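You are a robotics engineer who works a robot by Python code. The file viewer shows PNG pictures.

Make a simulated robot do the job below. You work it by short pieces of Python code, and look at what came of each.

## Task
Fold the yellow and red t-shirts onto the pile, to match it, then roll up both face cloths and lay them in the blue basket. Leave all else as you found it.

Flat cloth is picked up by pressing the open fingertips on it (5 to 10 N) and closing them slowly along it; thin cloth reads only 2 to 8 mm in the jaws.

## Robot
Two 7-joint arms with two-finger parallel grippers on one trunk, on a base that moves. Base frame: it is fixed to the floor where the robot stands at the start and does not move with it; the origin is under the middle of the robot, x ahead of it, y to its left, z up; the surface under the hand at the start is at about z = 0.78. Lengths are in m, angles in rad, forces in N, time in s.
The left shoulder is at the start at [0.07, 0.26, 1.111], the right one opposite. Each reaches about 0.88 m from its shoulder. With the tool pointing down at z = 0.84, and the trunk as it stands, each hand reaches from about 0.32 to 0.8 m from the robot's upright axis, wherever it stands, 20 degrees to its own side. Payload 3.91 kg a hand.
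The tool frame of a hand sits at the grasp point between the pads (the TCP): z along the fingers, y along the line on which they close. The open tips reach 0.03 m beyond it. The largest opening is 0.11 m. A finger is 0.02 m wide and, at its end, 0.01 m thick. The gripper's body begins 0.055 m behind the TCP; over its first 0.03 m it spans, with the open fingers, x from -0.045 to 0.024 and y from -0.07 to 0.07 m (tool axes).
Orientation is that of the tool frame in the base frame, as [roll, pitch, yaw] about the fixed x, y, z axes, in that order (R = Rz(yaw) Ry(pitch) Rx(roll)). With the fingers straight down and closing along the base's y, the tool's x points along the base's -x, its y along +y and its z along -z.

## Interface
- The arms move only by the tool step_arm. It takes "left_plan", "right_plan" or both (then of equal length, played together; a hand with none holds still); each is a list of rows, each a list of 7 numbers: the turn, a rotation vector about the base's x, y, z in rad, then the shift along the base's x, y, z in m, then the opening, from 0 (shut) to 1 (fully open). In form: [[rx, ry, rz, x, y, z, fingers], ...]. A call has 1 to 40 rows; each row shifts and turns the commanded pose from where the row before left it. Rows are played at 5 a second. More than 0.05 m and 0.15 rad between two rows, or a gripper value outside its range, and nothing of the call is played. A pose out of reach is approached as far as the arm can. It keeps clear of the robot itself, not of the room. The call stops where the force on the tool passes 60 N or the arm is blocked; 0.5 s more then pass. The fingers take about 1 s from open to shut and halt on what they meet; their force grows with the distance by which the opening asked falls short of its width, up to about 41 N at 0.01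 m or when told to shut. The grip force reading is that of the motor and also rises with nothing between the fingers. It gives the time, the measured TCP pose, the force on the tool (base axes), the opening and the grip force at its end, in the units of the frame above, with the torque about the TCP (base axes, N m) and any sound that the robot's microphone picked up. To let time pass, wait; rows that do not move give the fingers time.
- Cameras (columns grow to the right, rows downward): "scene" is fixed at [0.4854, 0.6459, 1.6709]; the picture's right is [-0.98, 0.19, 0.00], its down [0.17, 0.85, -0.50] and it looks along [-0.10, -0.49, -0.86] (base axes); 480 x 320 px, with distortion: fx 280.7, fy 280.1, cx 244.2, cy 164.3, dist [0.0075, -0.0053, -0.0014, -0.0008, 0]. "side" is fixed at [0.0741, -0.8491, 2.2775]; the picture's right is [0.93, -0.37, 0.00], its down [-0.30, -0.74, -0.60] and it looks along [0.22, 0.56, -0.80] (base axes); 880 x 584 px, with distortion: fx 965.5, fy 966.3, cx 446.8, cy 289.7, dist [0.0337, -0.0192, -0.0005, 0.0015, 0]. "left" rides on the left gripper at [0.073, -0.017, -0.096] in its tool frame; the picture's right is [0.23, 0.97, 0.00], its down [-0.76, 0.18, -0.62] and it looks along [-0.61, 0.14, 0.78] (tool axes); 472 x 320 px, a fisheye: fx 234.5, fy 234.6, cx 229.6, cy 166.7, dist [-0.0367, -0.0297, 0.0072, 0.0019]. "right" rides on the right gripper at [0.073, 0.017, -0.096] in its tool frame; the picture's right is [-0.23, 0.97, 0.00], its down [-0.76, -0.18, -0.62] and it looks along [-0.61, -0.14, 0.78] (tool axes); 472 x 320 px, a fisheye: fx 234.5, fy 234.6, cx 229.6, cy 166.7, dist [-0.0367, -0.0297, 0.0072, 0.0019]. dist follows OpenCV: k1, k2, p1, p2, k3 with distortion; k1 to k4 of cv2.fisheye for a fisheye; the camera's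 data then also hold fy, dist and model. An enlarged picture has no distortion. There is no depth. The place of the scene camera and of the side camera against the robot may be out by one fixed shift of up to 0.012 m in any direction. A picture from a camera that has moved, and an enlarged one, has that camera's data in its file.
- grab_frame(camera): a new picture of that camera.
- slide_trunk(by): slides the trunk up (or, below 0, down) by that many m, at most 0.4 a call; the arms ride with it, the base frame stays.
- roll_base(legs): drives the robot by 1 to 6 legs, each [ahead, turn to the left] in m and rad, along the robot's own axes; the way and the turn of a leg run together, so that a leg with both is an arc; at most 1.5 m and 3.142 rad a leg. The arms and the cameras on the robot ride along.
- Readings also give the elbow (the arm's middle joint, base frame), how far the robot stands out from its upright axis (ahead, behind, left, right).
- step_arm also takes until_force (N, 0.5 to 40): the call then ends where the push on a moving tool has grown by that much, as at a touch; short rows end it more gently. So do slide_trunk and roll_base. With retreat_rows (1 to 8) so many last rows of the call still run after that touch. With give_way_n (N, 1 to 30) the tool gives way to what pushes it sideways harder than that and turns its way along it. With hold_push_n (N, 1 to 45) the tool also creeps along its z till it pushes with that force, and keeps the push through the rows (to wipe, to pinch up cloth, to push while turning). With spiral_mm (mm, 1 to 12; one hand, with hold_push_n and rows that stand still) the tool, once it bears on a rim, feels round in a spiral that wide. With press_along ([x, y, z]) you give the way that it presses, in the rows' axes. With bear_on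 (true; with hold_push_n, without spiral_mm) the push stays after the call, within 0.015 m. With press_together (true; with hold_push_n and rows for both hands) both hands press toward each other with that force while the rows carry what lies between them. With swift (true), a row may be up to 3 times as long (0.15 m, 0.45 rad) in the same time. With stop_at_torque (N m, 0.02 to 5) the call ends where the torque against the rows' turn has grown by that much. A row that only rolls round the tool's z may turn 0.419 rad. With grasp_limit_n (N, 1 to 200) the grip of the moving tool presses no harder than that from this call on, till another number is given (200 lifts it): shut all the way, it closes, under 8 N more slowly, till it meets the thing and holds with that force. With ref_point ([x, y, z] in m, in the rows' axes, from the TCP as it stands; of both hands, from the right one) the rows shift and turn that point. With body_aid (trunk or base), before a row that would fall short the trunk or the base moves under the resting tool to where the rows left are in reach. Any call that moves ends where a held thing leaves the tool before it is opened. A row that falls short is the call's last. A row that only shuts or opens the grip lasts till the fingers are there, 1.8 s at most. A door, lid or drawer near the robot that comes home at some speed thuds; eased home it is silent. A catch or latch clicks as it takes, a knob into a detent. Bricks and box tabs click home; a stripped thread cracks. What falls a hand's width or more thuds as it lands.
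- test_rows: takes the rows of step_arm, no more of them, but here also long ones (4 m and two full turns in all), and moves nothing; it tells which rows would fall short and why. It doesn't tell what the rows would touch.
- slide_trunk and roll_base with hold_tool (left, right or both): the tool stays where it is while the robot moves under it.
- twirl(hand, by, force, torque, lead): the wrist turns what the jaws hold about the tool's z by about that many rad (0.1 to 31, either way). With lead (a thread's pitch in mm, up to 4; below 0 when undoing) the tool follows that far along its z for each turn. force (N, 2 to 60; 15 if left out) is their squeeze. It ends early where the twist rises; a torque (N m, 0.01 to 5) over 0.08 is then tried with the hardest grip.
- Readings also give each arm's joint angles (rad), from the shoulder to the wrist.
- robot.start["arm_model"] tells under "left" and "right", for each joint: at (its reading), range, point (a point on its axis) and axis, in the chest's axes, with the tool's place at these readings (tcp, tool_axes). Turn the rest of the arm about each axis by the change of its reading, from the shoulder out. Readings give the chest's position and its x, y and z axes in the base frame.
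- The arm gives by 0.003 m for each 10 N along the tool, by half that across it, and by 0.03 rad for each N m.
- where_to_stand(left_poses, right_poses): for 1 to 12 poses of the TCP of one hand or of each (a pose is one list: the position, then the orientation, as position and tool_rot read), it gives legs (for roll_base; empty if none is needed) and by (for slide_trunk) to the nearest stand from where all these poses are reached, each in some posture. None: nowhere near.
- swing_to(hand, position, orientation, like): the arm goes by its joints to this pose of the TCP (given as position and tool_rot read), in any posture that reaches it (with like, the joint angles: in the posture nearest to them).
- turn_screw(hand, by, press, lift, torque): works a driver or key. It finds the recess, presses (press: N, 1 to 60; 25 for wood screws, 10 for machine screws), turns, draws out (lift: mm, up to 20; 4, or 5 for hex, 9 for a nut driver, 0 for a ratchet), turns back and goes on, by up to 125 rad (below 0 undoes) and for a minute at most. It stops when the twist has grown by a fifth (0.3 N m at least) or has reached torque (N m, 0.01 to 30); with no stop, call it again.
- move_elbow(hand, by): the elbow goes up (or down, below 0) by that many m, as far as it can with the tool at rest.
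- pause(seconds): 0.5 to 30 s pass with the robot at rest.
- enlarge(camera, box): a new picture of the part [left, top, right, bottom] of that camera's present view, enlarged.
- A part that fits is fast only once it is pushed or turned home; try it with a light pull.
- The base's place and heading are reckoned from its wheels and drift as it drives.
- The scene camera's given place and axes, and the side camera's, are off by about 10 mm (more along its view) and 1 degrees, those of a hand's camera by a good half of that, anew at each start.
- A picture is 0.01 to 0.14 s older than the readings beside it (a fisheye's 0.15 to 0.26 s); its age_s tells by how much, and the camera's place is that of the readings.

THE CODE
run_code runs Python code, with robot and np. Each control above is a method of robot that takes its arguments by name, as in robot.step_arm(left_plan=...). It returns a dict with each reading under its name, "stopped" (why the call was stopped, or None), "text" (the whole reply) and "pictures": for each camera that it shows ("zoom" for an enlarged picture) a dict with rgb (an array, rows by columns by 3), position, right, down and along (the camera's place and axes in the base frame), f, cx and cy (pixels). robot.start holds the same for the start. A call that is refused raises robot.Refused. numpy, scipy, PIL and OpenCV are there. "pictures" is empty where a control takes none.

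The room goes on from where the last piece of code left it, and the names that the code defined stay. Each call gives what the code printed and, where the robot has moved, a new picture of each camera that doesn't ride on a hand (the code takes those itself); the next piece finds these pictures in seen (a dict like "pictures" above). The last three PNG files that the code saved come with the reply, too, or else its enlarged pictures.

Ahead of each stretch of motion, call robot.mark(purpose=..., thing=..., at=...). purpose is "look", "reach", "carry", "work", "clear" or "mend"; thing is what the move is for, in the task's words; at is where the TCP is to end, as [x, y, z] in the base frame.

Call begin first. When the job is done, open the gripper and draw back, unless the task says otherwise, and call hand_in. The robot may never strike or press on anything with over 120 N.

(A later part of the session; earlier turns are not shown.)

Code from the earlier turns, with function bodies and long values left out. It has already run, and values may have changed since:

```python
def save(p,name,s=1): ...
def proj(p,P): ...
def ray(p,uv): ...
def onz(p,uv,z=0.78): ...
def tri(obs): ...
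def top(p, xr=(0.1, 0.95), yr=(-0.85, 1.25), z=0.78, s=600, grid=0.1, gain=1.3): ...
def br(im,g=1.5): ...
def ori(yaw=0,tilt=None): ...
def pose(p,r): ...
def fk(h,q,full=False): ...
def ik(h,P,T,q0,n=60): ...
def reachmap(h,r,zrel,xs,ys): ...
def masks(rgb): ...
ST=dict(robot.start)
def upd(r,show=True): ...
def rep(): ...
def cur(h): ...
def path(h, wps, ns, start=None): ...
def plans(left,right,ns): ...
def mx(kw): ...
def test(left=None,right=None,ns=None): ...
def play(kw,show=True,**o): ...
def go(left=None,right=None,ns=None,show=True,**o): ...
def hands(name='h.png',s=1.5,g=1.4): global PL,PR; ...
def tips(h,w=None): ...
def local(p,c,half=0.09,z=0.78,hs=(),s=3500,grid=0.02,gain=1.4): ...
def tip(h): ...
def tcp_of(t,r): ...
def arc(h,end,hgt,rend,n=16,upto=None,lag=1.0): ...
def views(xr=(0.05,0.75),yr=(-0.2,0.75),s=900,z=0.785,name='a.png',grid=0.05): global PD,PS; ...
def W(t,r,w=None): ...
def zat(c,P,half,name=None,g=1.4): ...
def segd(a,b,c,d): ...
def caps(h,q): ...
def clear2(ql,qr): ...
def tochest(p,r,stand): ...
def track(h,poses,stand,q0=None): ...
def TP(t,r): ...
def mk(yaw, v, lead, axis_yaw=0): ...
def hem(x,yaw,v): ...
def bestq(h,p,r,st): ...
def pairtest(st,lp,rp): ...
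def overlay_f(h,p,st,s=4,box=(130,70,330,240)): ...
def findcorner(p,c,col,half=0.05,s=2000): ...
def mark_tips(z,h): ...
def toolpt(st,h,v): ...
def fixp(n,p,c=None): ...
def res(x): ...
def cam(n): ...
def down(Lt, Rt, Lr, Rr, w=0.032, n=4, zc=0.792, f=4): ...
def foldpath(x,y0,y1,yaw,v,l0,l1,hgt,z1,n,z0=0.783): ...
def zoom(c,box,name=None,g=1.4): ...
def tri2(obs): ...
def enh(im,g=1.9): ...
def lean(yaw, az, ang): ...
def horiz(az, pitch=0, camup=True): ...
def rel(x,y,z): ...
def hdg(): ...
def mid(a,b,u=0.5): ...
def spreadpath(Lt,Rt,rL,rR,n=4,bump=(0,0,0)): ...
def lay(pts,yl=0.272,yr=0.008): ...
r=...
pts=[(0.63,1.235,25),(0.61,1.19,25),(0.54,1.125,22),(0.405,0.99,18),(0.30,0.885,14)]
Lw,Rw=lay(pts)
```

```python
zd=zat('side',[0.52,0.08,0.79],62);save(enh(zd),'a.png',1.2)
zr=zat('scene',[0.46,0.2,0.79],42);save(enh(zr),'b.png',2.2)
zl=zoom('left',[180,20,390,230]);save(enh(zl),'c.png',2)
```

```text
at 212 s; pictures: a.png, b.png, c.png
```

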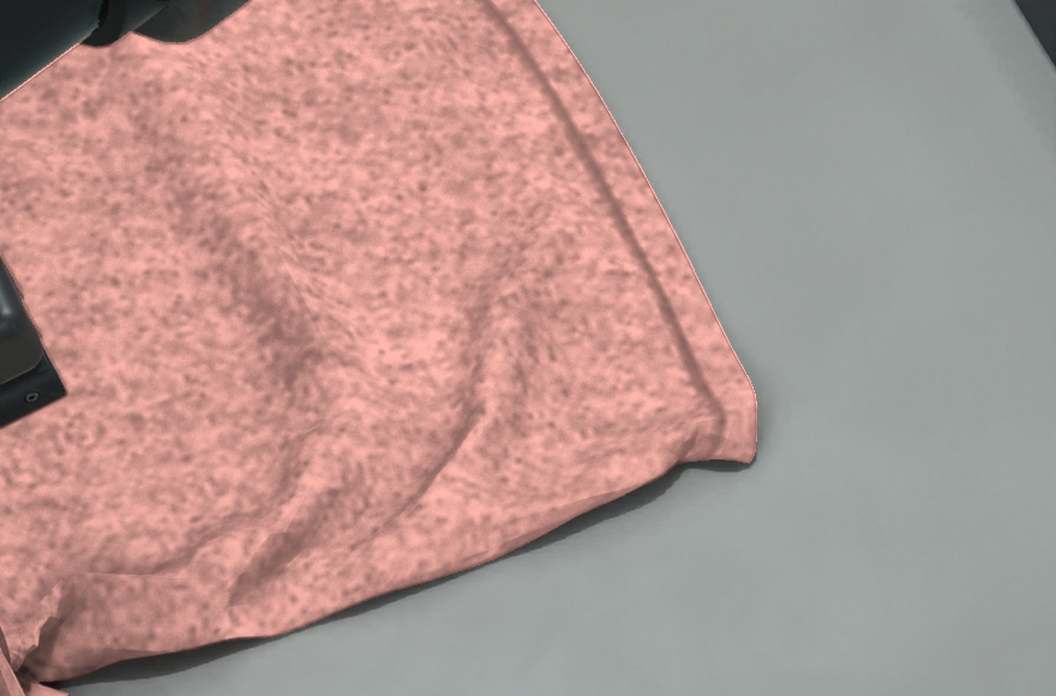

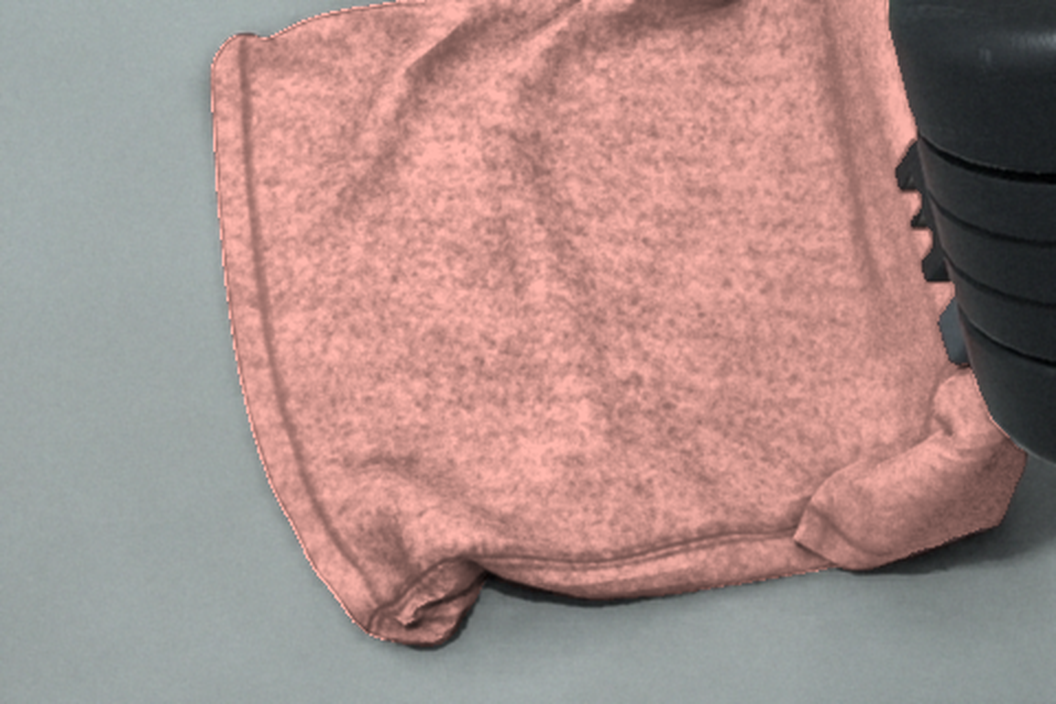

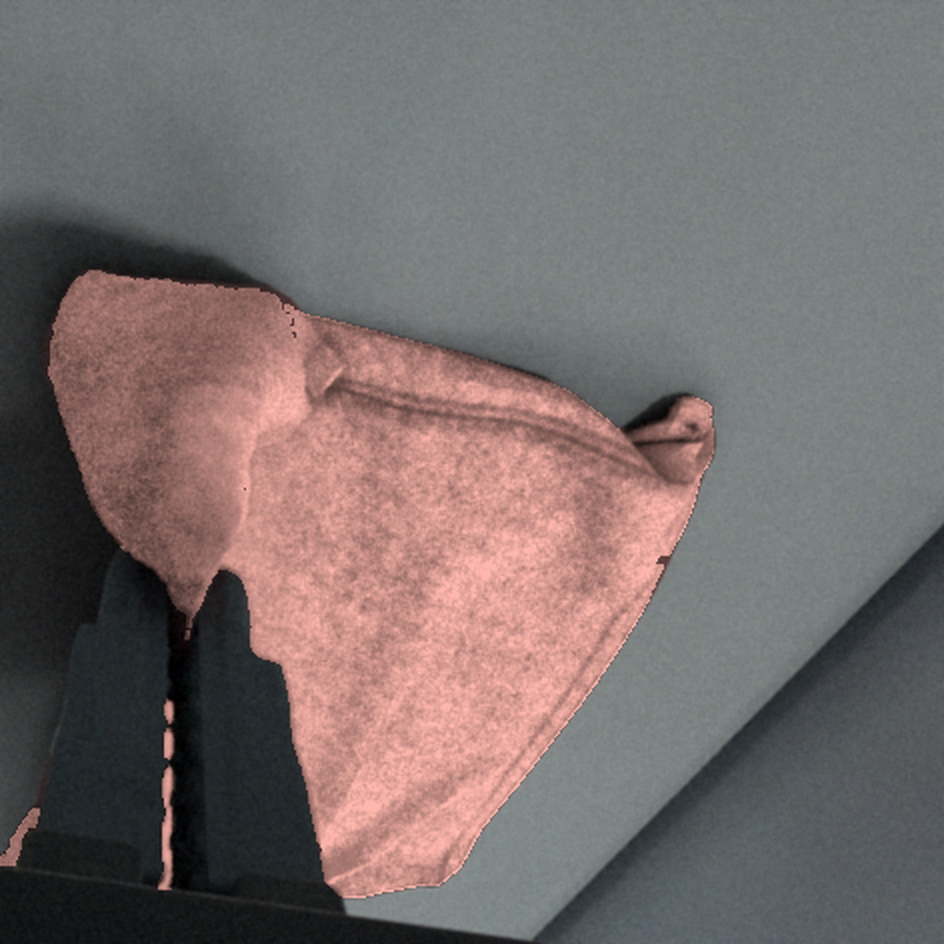

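```python
Lw=[W([0.255,0.225,0.855],lean(270,180,12)),W([0.222,0.205,0.815],lean(270,180,10)),W([0.212,0.225,0.797],lean(270,180,10)),W([0.208,0.274,0.794],lean(270,180,10))]
Rw=[W([0.255,0.018,0.855],lean(-90,180,12)),W([0.222,0.028,0.815],lean(-90,180,10)),W([0.212,0.024,0.797],lean(-90,180,10)),W([0.208,0.008,0.794],lean(-90,180,10))]
r=test(Lw,Rw,[4,3,2,4])
if 'every row' in r['text']:
    go(Lw,Rw,[4,3,2,4]);hands();views(yr=(-0.2,0.55),s=1000)
```

```text
{'left_plan': (np.float64(0.0202), np.float64(0.012), 13), 'right_plan': (np.float64(0.0191), np.float64(0.012), 13)}
every row is in reach
t 215.0 stopped None
  left [0.2027 0.2745 0.8232] rv [  7.6  -7.8 -89.7] F [-0.2, -0.5, 0.2] w 0.0034 gf 13.9 q [ 1.32  0.16 -2.34  2.32 -1.18 -0.88  2.  ] el [0.332, 0.426, 1.169]
  right [0.2017 0.0087 0.8239] rv [  8.   -7.5 -89.8] F [0.2, 0.5, -0.3] w 0.0023 gf 41.0 q [ 1.34 -0.29 -2.42  2.28 -1.27 -0.74 -0.37] el [0.377, -0.003, 1.178]
["left joints allow a turn about the tool's z of: [4.887, -0.873]", "right joints allow a turn about the tool's z of: [3.316, -2.618]"]
at 215 s; pictures: scene, side, h.png, a.png
```

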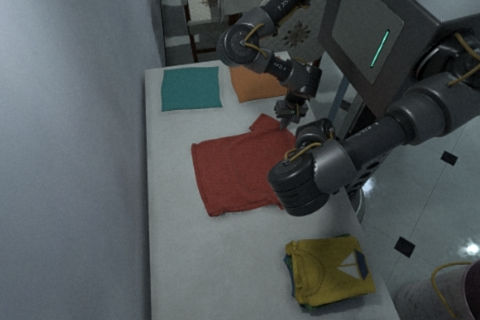

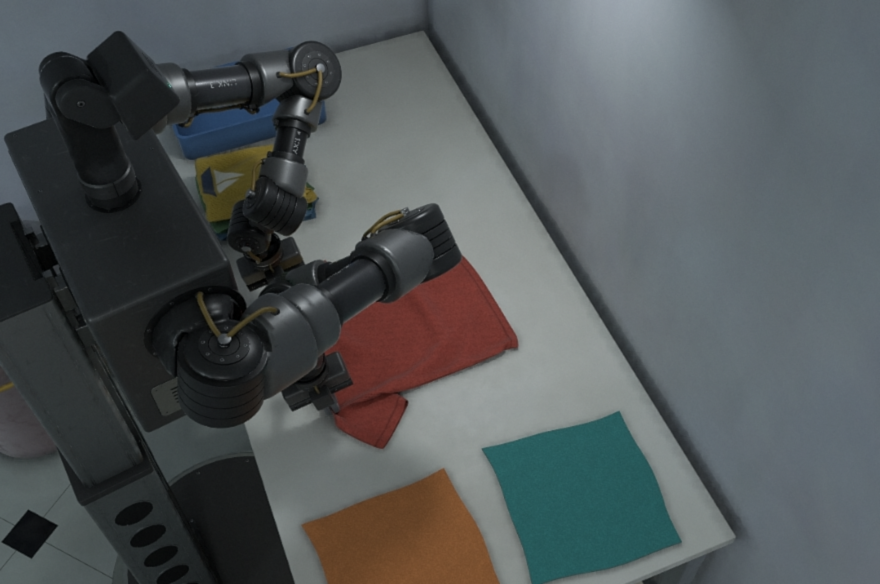

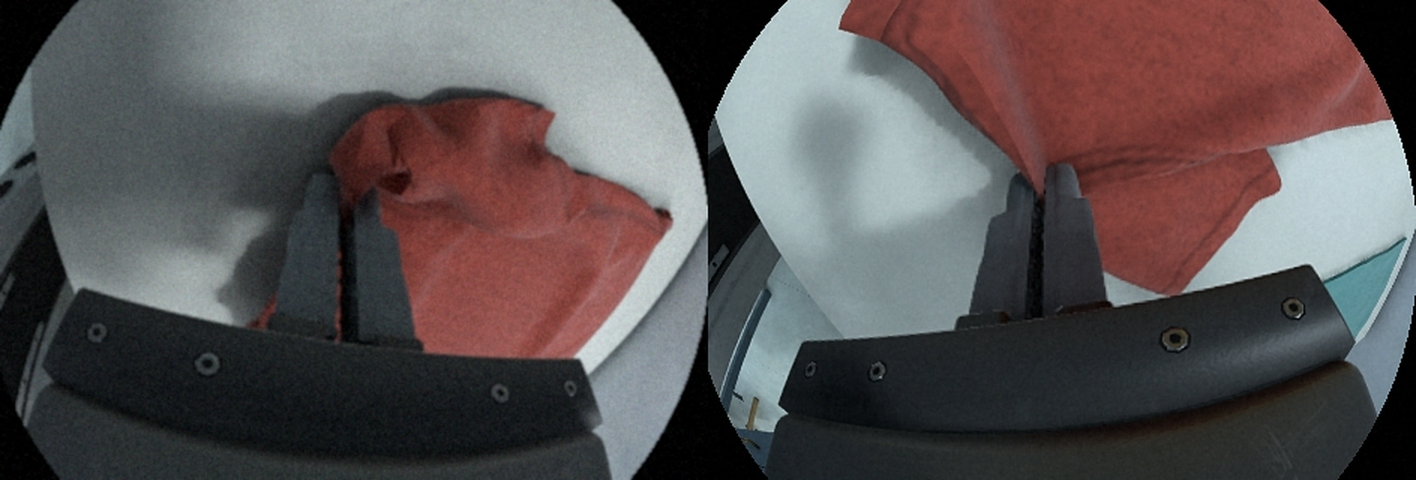

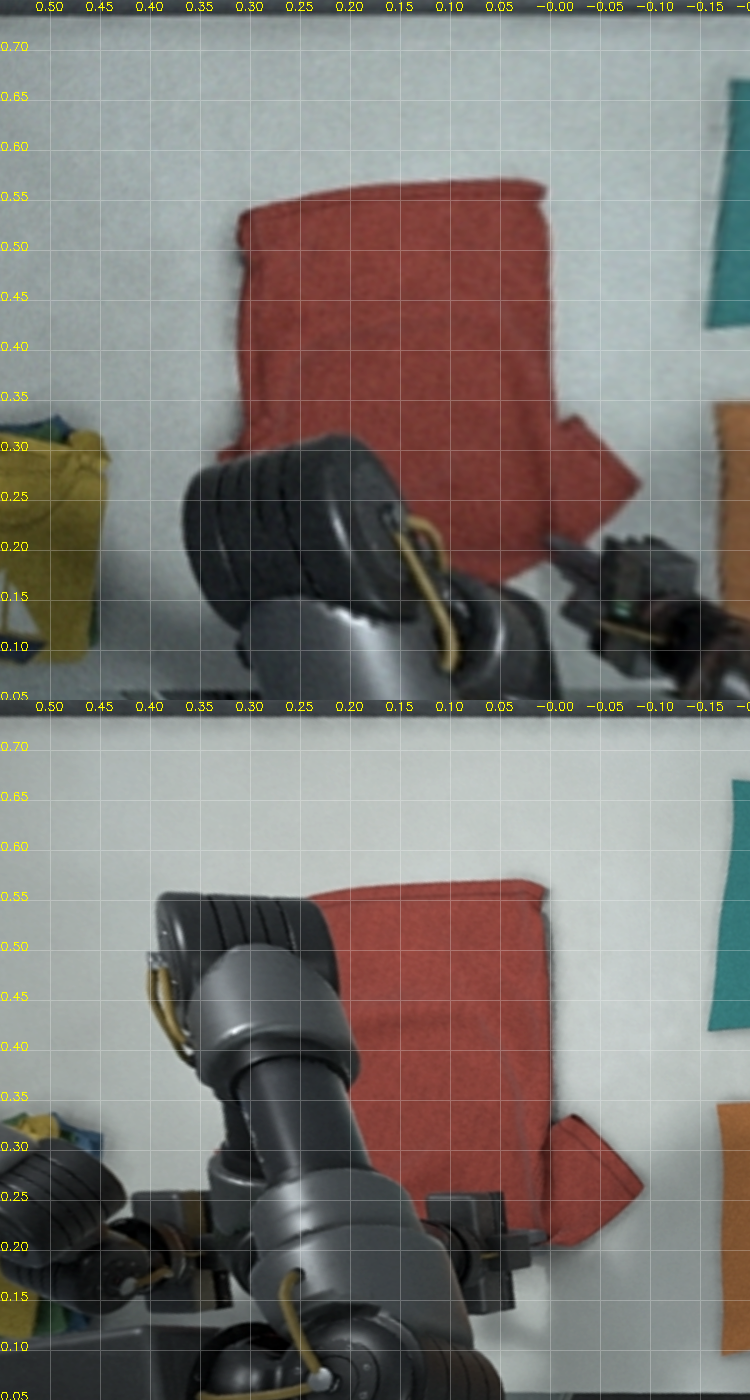

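```python
robot.mark(purpose='mend',thing='red t-shirt',at=[0.62,0.272,1.26])
Lw=[W([0.27,0.273,0.87],lean(265,180,8)),W([0.42,0.273,1.03],lean(255,180,14)),W([0.56,0.273,1.18],lean(245,180,20)),W([0.635,0.273,1.235],lean(240,180,25))]
Rw=[W([0.27,0.007,0.87],lean(-90,180,8)),W([0.42,0.007,1.03],lean(-90,180,14)),W([0.56,0.007,1.18],lean(-90,180,20)),W([0.635,0.007,1.235],lean(-90,180,25))]
r=test(Lw,Rw,[4,6,6,4])
if 'every row' in r['text']:
    go(Lw,Rw,[4,6,6,4]);upd(robot.pause(seconds=1),False);hands()
    zd=zat('side',[0.63,0.1,1.0],130);save(enh(zd),'a.png')
    zr=zat('scene',[0.63,0.2,1.0],70);save(enh(zr),'b.png',2)
```

```text
{'left_plan': (np.float64(0.0385), np.float64(0.034), 20), 'right_plan': (np.float64(0.0385), np.float64(0.022), 20)}
every row is in reach
t 220.7 stopped None
  left [0.6225 0.2721 1.2619] rv [  26.   -15.4 -117.5] F [-0.3, -0.4, 0.0] w 0.0034 gf 13.9 q [ 2.17  0.1  -2.05  1.13 -1.15  0.37  0.43] el [0.299, 0.391, 1.486]
  right [0.6231 0.0069 1.2623] rv [ 19.4 -19.3 -88.4] F [0.7, 0.1, -1.1] w 0.0023 gf 41.3 q [ 2.25  0.2  -2.09  1.39 -1.21  0.31 -1.84] el [0.364, -0.183, 1.51]
["left joints allow a turn about the tool's z of: [3.665, -2.793]", "right joints allow a turn about the tool's z of: [4.887, -1.396]"]
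at 223 s; pictures: scene, side, h.png, a.png, b.png
```

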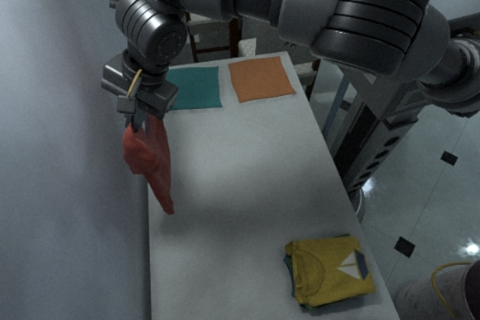

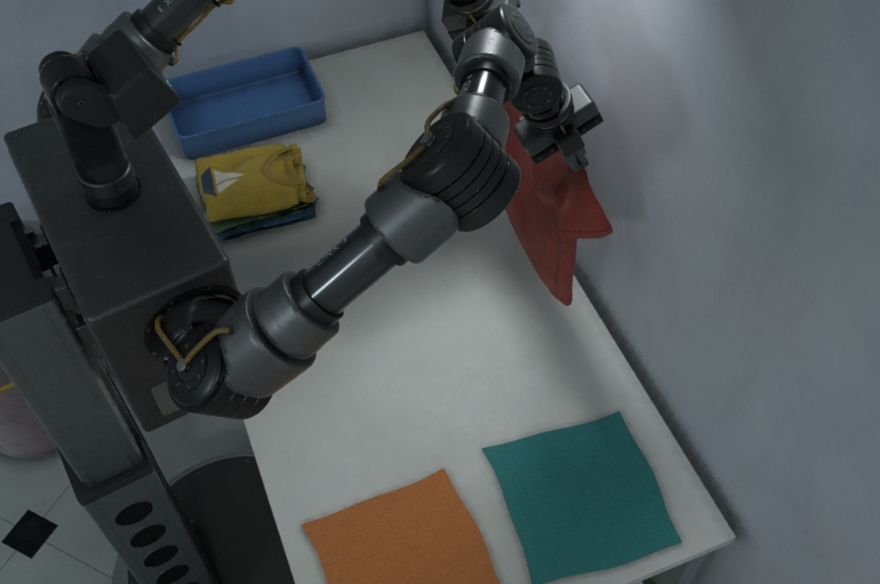

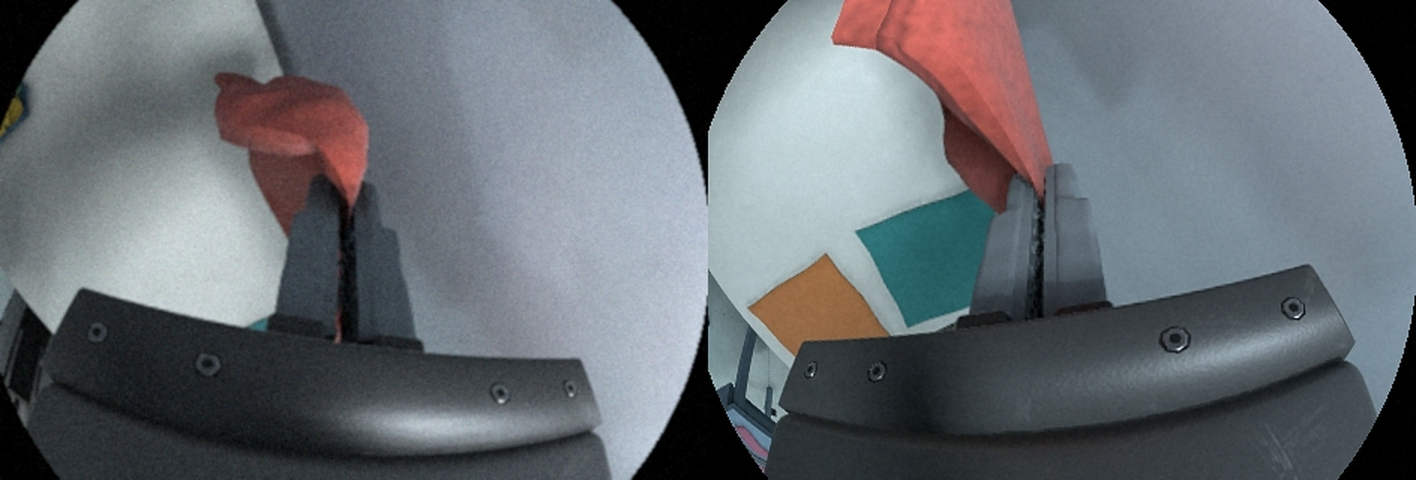

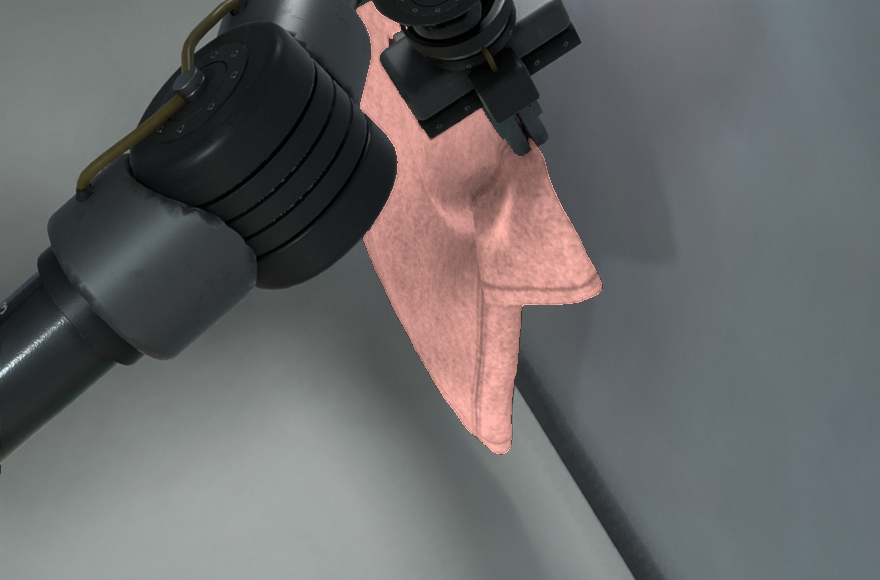

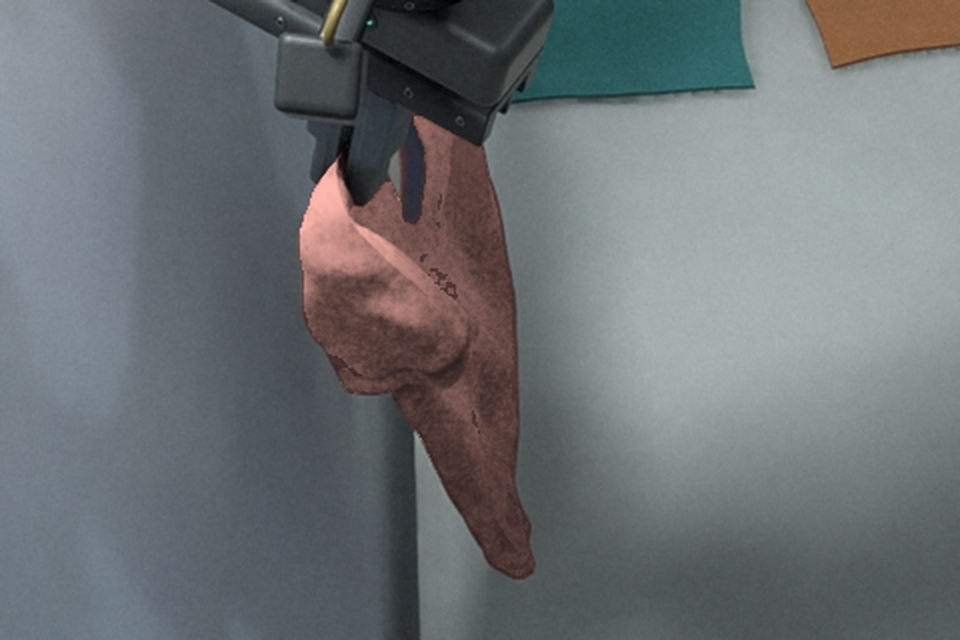

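```python
import inspect
rep()
```

```text
t 221.8 stopped None
  left [0.6225 0.272  1.262 ] rv [  26.   -15.4 -117.5] F [-0.3, -0.4, 0.1] w 0.0034 gf 13.7 q [ 2.17  0.1  -2.05  1.13 -1.15  0.37  0.43] el [0.299, 0.391, 1.486]
  right [0.6232 0.0069 1.2617] rv [ 19.7 -19.6 -88.3] F [0.6, 0.1, -1.0] w 0.0023 gf 40.9 q [ 2.25  0.2  -2.09  1.39 -1.21  0.3  -1.83] el [0.364, -0.184, 1.51]
at 223 s; pictures: none, as the robot has not moved
```

```python
PS=cam('scene');PD=cam('side')
save(br(PS['rgb'],1.3),'s.png',2);save(br(PD['rgb'],1.3),'d.png',1.3)
hands()
print({k:v for k,v in ST.items() if 'pictures' not in k and k!='text'})
```

```text
{'stopped': None, 't': 221.8, 'left_position': [0.6225, 0.272, 1.262], 'left_tool_rot': [2.754, -0.209, 1.093], 'left_wrist_force': [-0.3, -0.4, 0.1], 'left_ft_torque': [-0.07, 0.02, -0.03], 'left_grip_width': 0.0034, 'left_finger_force': 13.7, 'left_joint angles': [2.168, 0.096, -2.053, 1.133, -1.148, 0.372, 0.429], 'left_elbow': [0.299, 0.391, 1.486], 'right_position': [0.6232, 0.0069, 1.2617], 'right_tool_rot': [2.704, 0.0, 1.573], 'right_wrist_force': [0.6, 0.1, -1.0], 'right_ft_torque': [0.14, 0.08, 0.03], 'right_grip_width': 0.0023, 'right_finger_force': 40.9, 'right_joint angles': [2.253, 0.201, -2.093, 1.393, -1.206, 0.298, -1.829], 'right_elbow': [0.364, -0.184, 1.51], 'trunk travel left (down, up)': [-0.794, 0.146], 'robot x, y, heading': [-0.0495, 0.0668, 0.148], 'stands out': [0.72, 0.28, 0.35, 0.39], 'chest position': [-0.0488, 0.0675, 1.2844], 'chest axes': [[0.9891, 0.1471, -0.0003], [-0.1471, 0.9891, 0.0], [0.0003, 0.0, 1.0]], 'arm_model': {'left': {'at': [2.28865, 0.43179, -1.80188, 2.40262, -1.12661, 0.49096, -2.70299], 'range': [[-1.15192, 2.96706], [-0.40143, 2.56563], [-2.56563, 2.56563], [0.03491, 2.51327], [-1.46608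, 1.46608], [-2.00713, 2.00713], [-3.00197, 3.00197]], 'point': [[0.0698, 0.1878, 0.0001], [0.0698, 0.2601, 0.0001], [0.1475, 0.3076, 0.0679], [0.3428, 0.391, 0.2292], [0.3218, 0.1695, 0.1562], [0.355, 0.154, 0.0879], [0.355, 0.1539, 0.0329]], 'axis': [[0.0, -1.0, 0.0], [-0.6579, 0.0, 0.7531], [-0.684, -0.4184, -0.5976], [0.5682, 0.2081, -0.7961], [-0.7988, 0.3717, -0.473], [0.4225, 0.9063, -0.0013], [-0.001, 0.0019, 1.0]], 'slides': [False, False, False, False, False, False, False], 'tcp': [0.3552, 0.1536, -0.1021], 'tool_axes': [[-1.0, -0.0024, -0.001], [-0.0024, 1.0, -0.0019], [0.001, -0.0019, -1.0]]}, 'right': {'at': [2.10591, 0.33004, -1.64777, 2.31204, -1.28683, 0.43546, -2.68641], 'range': [[-1.15192, 2.96706], [-0.40143, 2.56563], [-2.56563, 2.56563], [0.03491, 2.51327], [-1.46608, 1.46608], [-2.00713, 2.00713], [-3.00197, 3.00197]], 'point': [[0.0698, -0.1878, 0.0001], [0.0698, -0.2602, 0.0001], [0.1622, -0.297, 0.0549], [0.3876, -0.3536, 0.1857], [0.3396, -0.129, 0.1401], [0.369, -0.1145, 0.0699], [0.3691, -0.1145, 0.0149]], 'axis': [[0.0, -1.0, 0.0], [0.5101, 0.0, -0.8601], [0.8137, -0.3241, 0.4826], [-0.4872, 0.0728, 0.8703], [0.8144, 0.3978, 0.4226], [-0.4393, 0.8984, 0.0009], [0.0003, 0.0012, -1.0]], 'slides': [False, False, False, False, False, False, False], 'tcp': [0.3691, -0.1143, -0.1201], 'tool_axes': [[-1.0, 0.0003, -0.0003], [0.0003, 1.0, 0.0012], [0.0003, 0.0012, -1.0]]}}, "left joints allow a turn about the tool's z of": [3.665, -2.793], "right joints allow a turn about the tool's z of": [4.887, -1.396], 'stopped in row 5 (left hand)': "the force on the tool changed by as much as was asked; the commanded pose now lies on the row's line, as far along as the tool got", 'left_mean force': [-0.18, -0.44, 0.05], 'right_mean force': [0.7, 0.08, -1.05],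 'stopped in row 6 (left hand)': "the force on the tool changed by as much as was asked; the commanded pose now lies on the row's line, as far along as the tool got", 'right_still pressing with': 7, 'stopped in row 5 (right hand)': "the force on the tool changed by as much as was asked; the commanded pose now lies on the row's line, as far along as the tool got", 'stopped in row 7 (right hand)': "the force on the tool changed by as much as was asked; the commanded pose now lies on the row's line, as far along as the tool got"}
at 223 s; pictures: s.png, d.png, h.png
```

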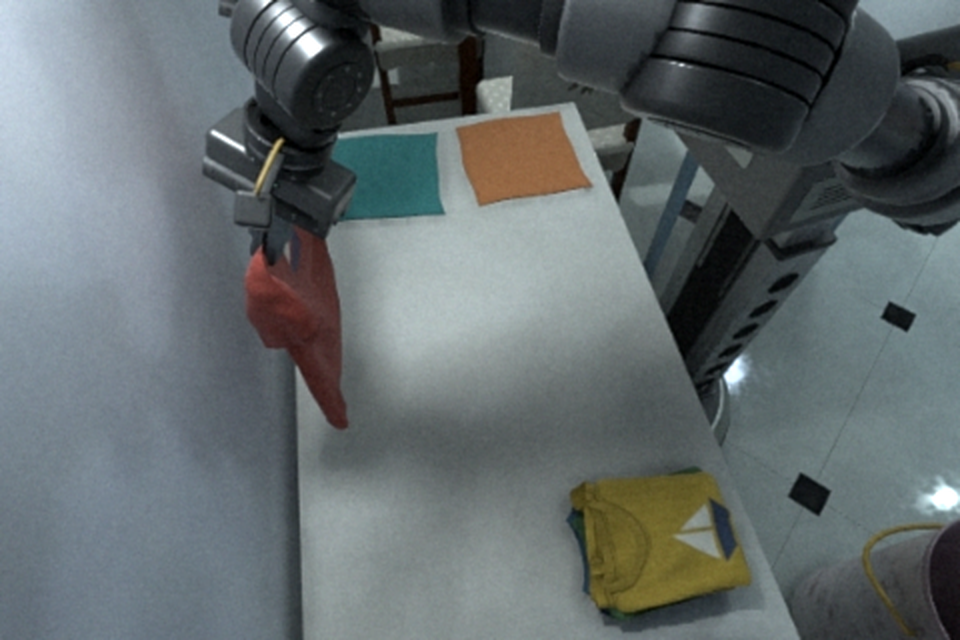

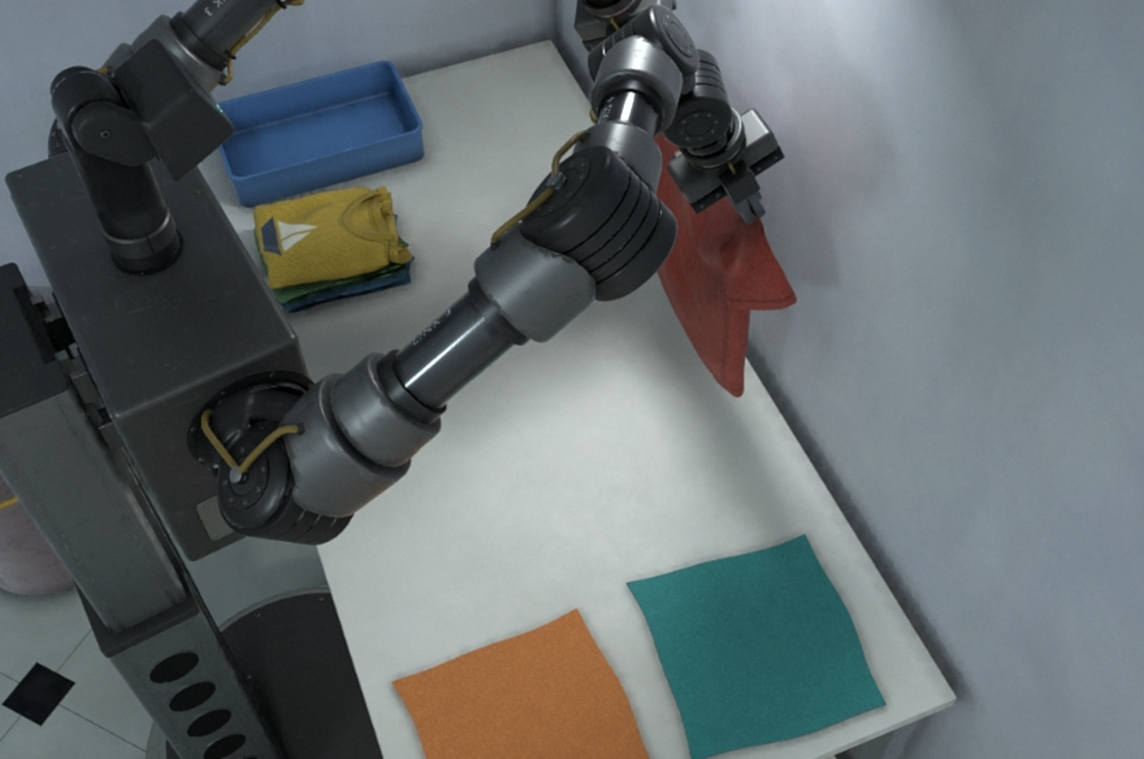

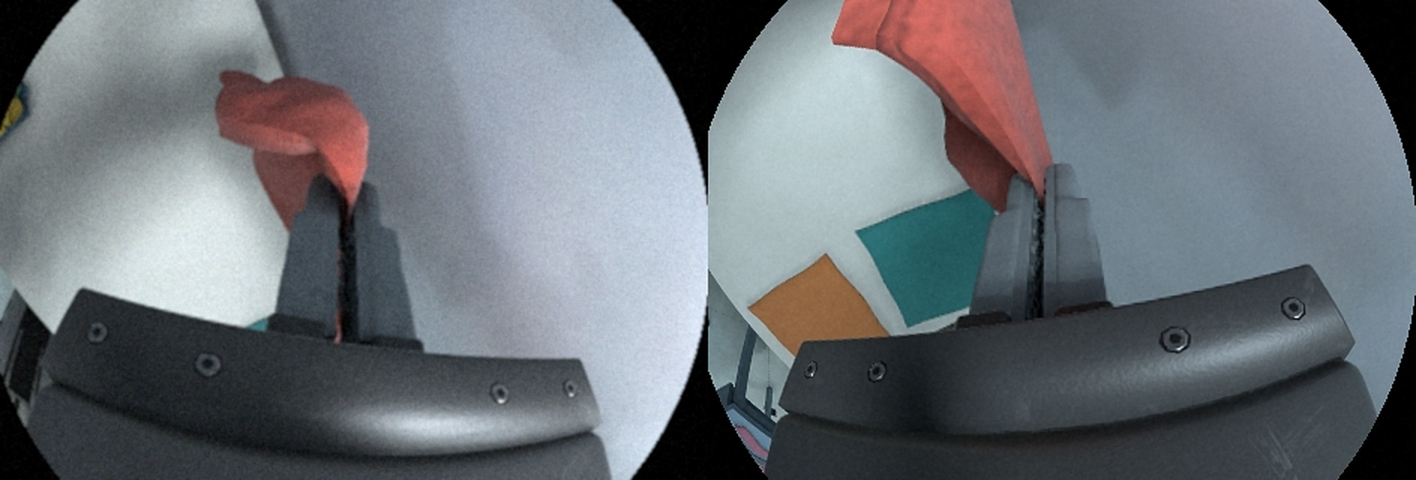

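```python
pts=[(0.54,1.20,25,240),(0.42,1.125,24,240),(0.335,1.025,22,242),(0.283,0.94,19,246),(0.248,0.88,16,250),(0.226,0.838,14,255),(0.213,0.81,12,260),(0.208,0.796,10,265)]
Lw=[W([x,0.273,z],lean(yw,180,a)) for x,z,a,yw in pts];Rw=[W([x,0.007,z],lean(-90,180,a)) for x,z,a,yw in pts]
r=test(Lw,Rw,[1]*8)
```

```text
{'left_plan': (np.float64(0.141), np.float64(0.094), 8), 'right_plan': (np.float64(0.141), np.float64(0.052), 8)}
left hand would fall short: row 4, 5 (row 4: joint 3, 4 at its end (1 is at the shoulder); short by 0.087 m and 0.087 rad; another posture of the arm reaches the last pose; with body_aid the robot looks for a place from which the rows are in reach)
right hand would fall short: row 3, 4, 5, 6, 7, 8 (row 3: the arm would meet the robot's body; short by 0.026 m and 0.0 rad; another posture of the arm reaches the last pose; with body_aid the robot looks for a place from which the rows are in reach)
at 223 s; pictures: scene, side
```

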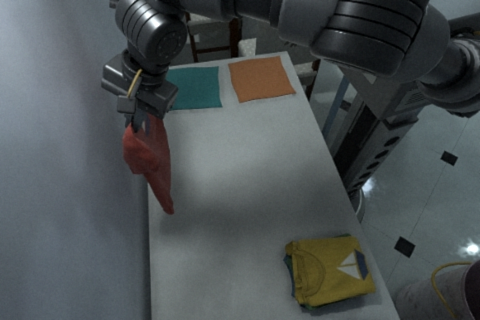

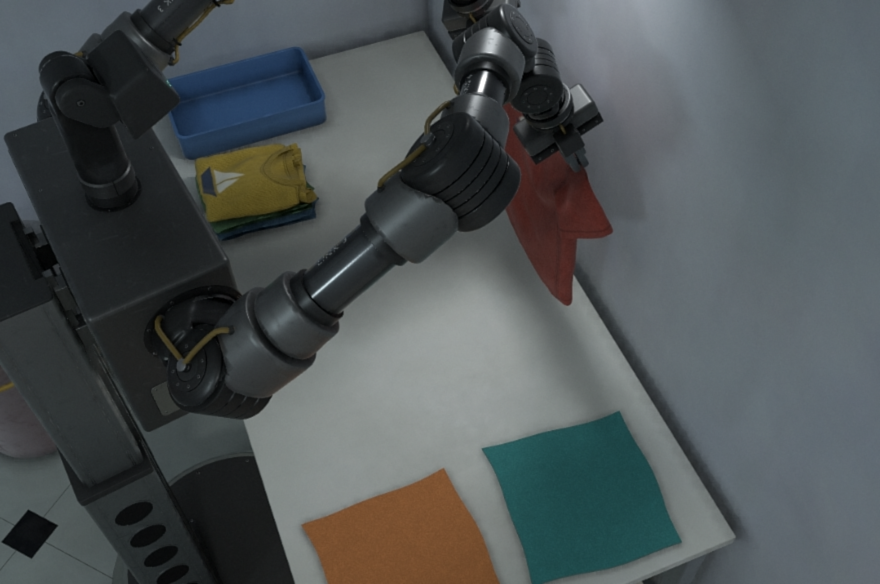

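```python
def mkl(pts): return [W([x,0.273,z],lean(yw,180,a)) for x,z,a,yw in pts],[W([x,0.007,z],lean(-90,180,a)) for x,z,a,yw in pts]
C={
'a':[(0.54,1.20,20,240),(0.425,1.12,10,242),(0.35,1.015,4,246),(0.295,0.925,4,250),(0.255,0.868,6,255),(0.23,0.832,8,260),(0.215,0.808,9,265),(0.208,0.796,10,268)],
'b':[(0.54,1.20,18,240),(0.42,1.12,5,242),(0.335,1.015,-3,246),(0.285,0.93,-3,250),(0.25,0.87,2,255),(0.228,0.832,6,260),(0.215,0.808,9,265),(0.208,0.796,10,268)],
'c':[(0.545,1.19,22,240),(0.44,1.10,17,244),(0.375,0.99,14,250),(0.315,0.91,12,256),(0.268,0.858,10,262),(0.235,0.826,10,266),(0.216,0.806,10,270),(0.208,0.796,10,270)],
}
for k,p in C.items():
    print(k);r=test(*mkl(p),[1]*8)
```

```text
a
{'left_plan': (np.float64(0.1352), np.float64(0.178), 8), 'right_plan': (np.float64(0.1352), np.float64(0.175), 8)}
every row is in reach
b
{'left_plan': (np.float64(0.138), np.float64(0.23), 8), 'right_plan': (np.float64(0.138), np.float64(0.227), 8)}
every row is in reach
c
{'left_plan': (np.float64(0.1359), np.float64(0.117), 8), 'right_plan': (np.float64(0.1359), np.float64(0.087), 8)}
every row is in reach
at 223 s; pictures: scene, side
```

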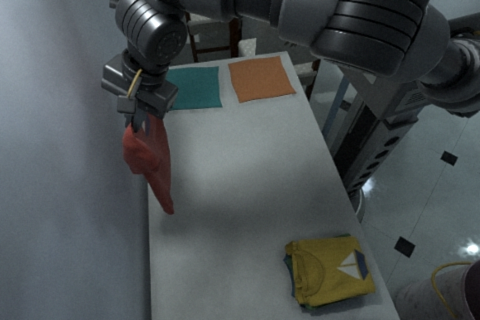

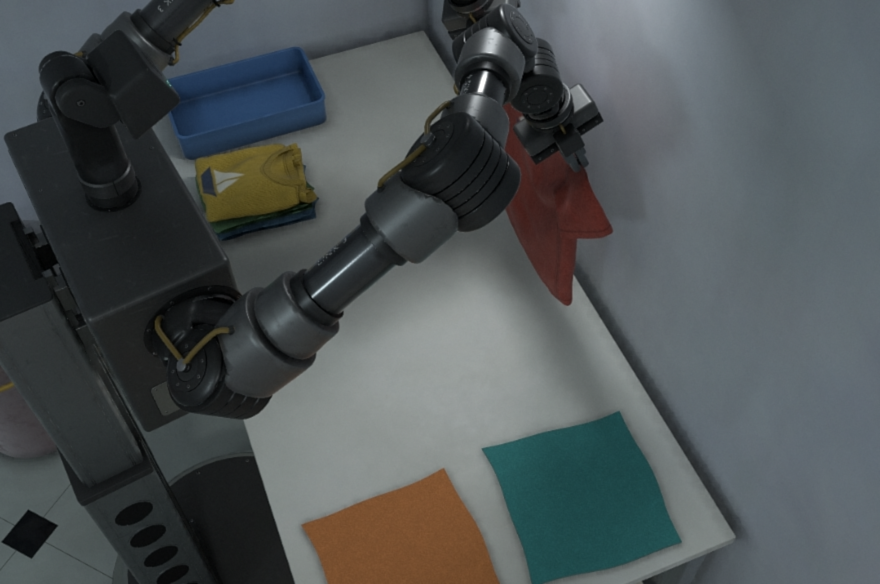

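```python
robot.mark(purpose='work',thing='red t-shirt',at=[0.203,0.14,0.826])
r=go(*mkl(C['a']),[1]*8,swift=True)
views(xr=(0.05,0.75),yr=(-0.2,0.5));hands()
```

```text
t 225.6 stopped None
  left [0.2028 0.2739 0.8265] rv [  8.1  -7.7 -91.8] F [-0.3, -0.5, 0.5] w 0.0034 gf 14.3 q [ 1.31  0.16 -2.32  2.33 -1.23 -0.88  2.  ] el [0.331, 0.426, 1.167]
  right [0.2029 0.0068 0.8258] rv [  7.8  -8.  -90. ] F [0.4, 0.3, -0.6] w 0.0023 gf 41.2 q [ 1.34 -0.29 -2.42  2.28 -1.28 -0.74 -0.36] el [0.378, -0.004, 1.179]
["left joints allow a turn about the tool's z of: [4.887, -1.047]", "right joints allow a turn about the tool's z of: [3.316, -2.618]"]
at 227 s; pictures: scene, side, a.png, h.png
```

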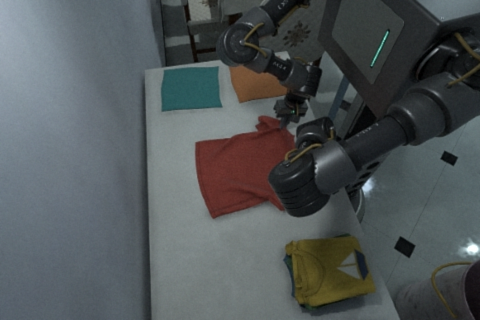

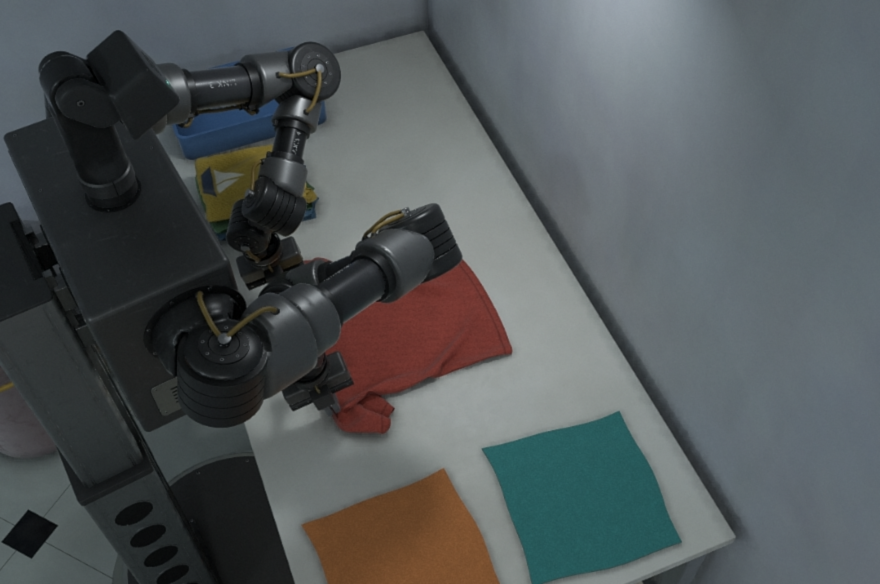

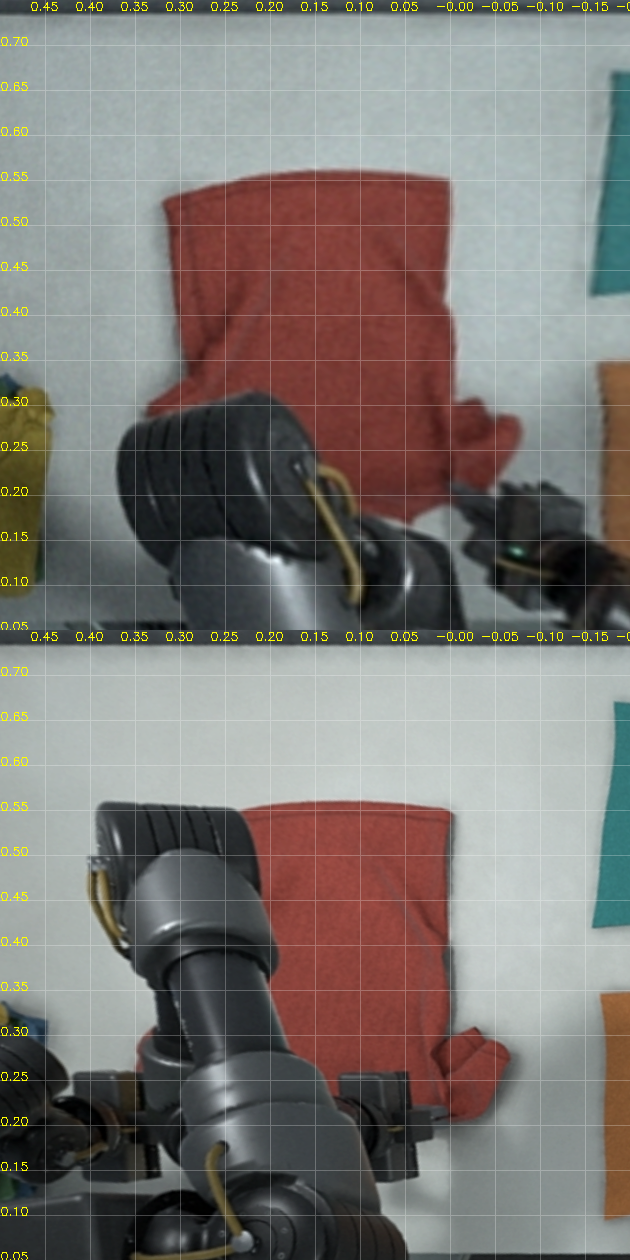

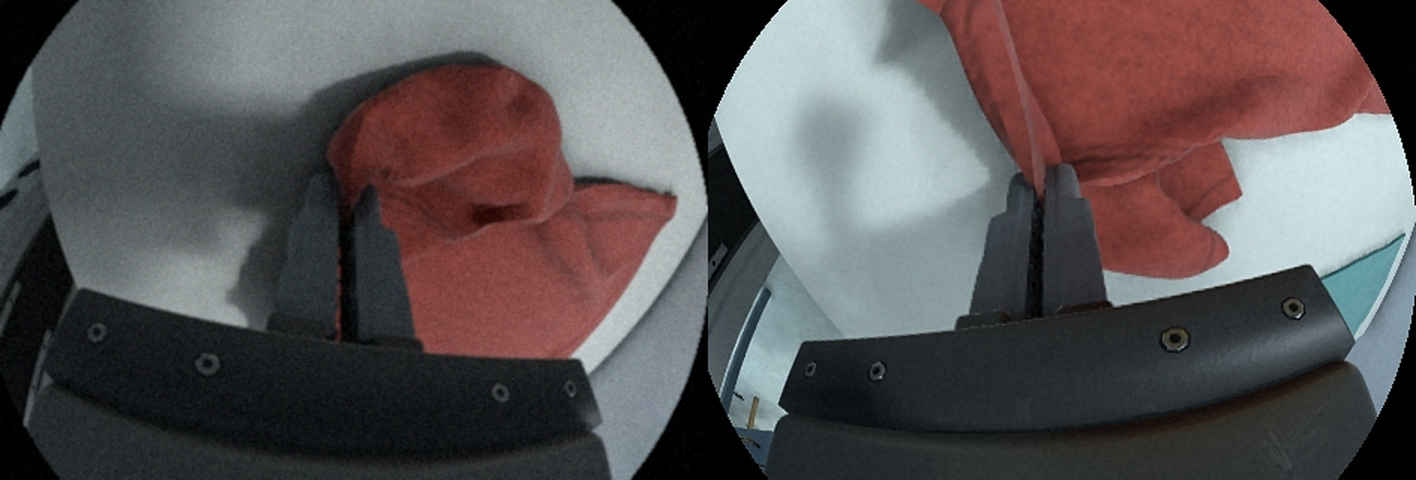

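```python
z1=zat('scene',[0.38,0.14,0.79],55);z2=zat('side',[0.38,0.10,0.79],110)
save(enh(z1),'z1.png');save(enh(z2),'z2.png')
save(np.hstack([enh(PL['rgb']),enh(PR['rgb'])]),'h.png',1.6)
print(z1['rgb'].shape,z2['rgb'].shape)
```

```text
(320, 480, 3) (580, 880, 3)
at 227 s; pictures: z1.png, z2.png, h.png
```

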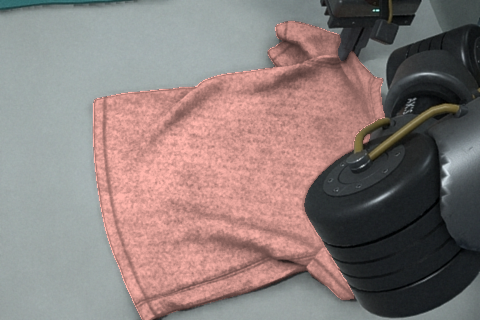

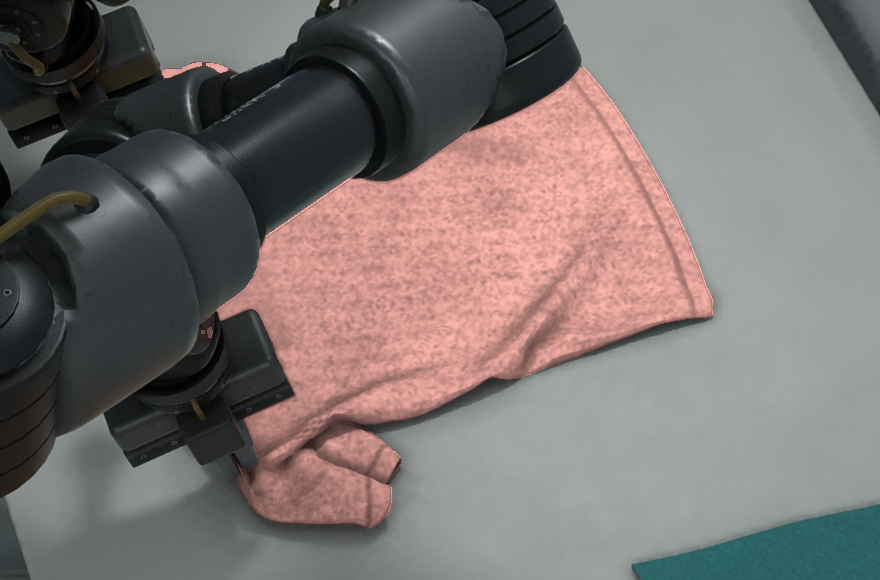

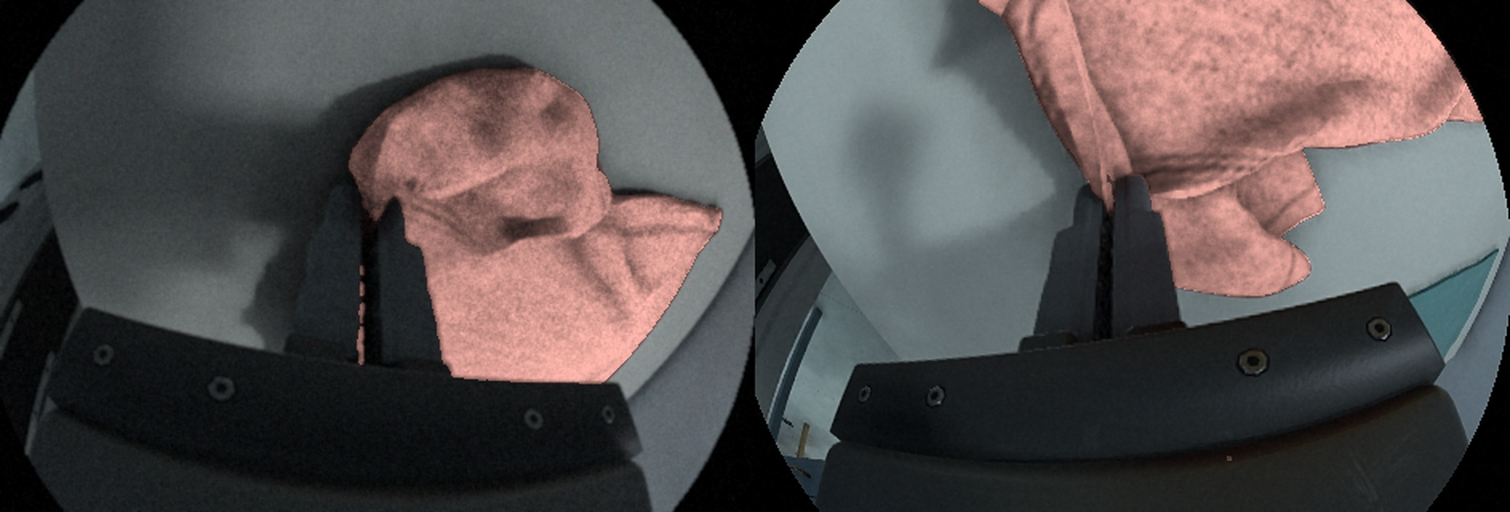

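```python
z1=zat('scene',[0.43,0.27,0.79],27);z2=zat('side',[0.46,0.03,0.79],50);z3=zat('left',[0.50,0.27,0.785],40);z4=zat('right',[0.42,0.02,0.785],45)
save(np.vstack([enh(z1),enh(z3)[:320,:480] if z3['rgb'].shape[1]>=480 else np.pad(enh(z3),((0,0),(0,480-z3['rgb'].shape[1]),(0,0)))]),'z1.png',2);save(enh(z2),'z2.png',1.2);save(enh(z4),'z3.png',2)
```

```text
at 227 s; pictures: z1.png, z2.png, z3.png
```

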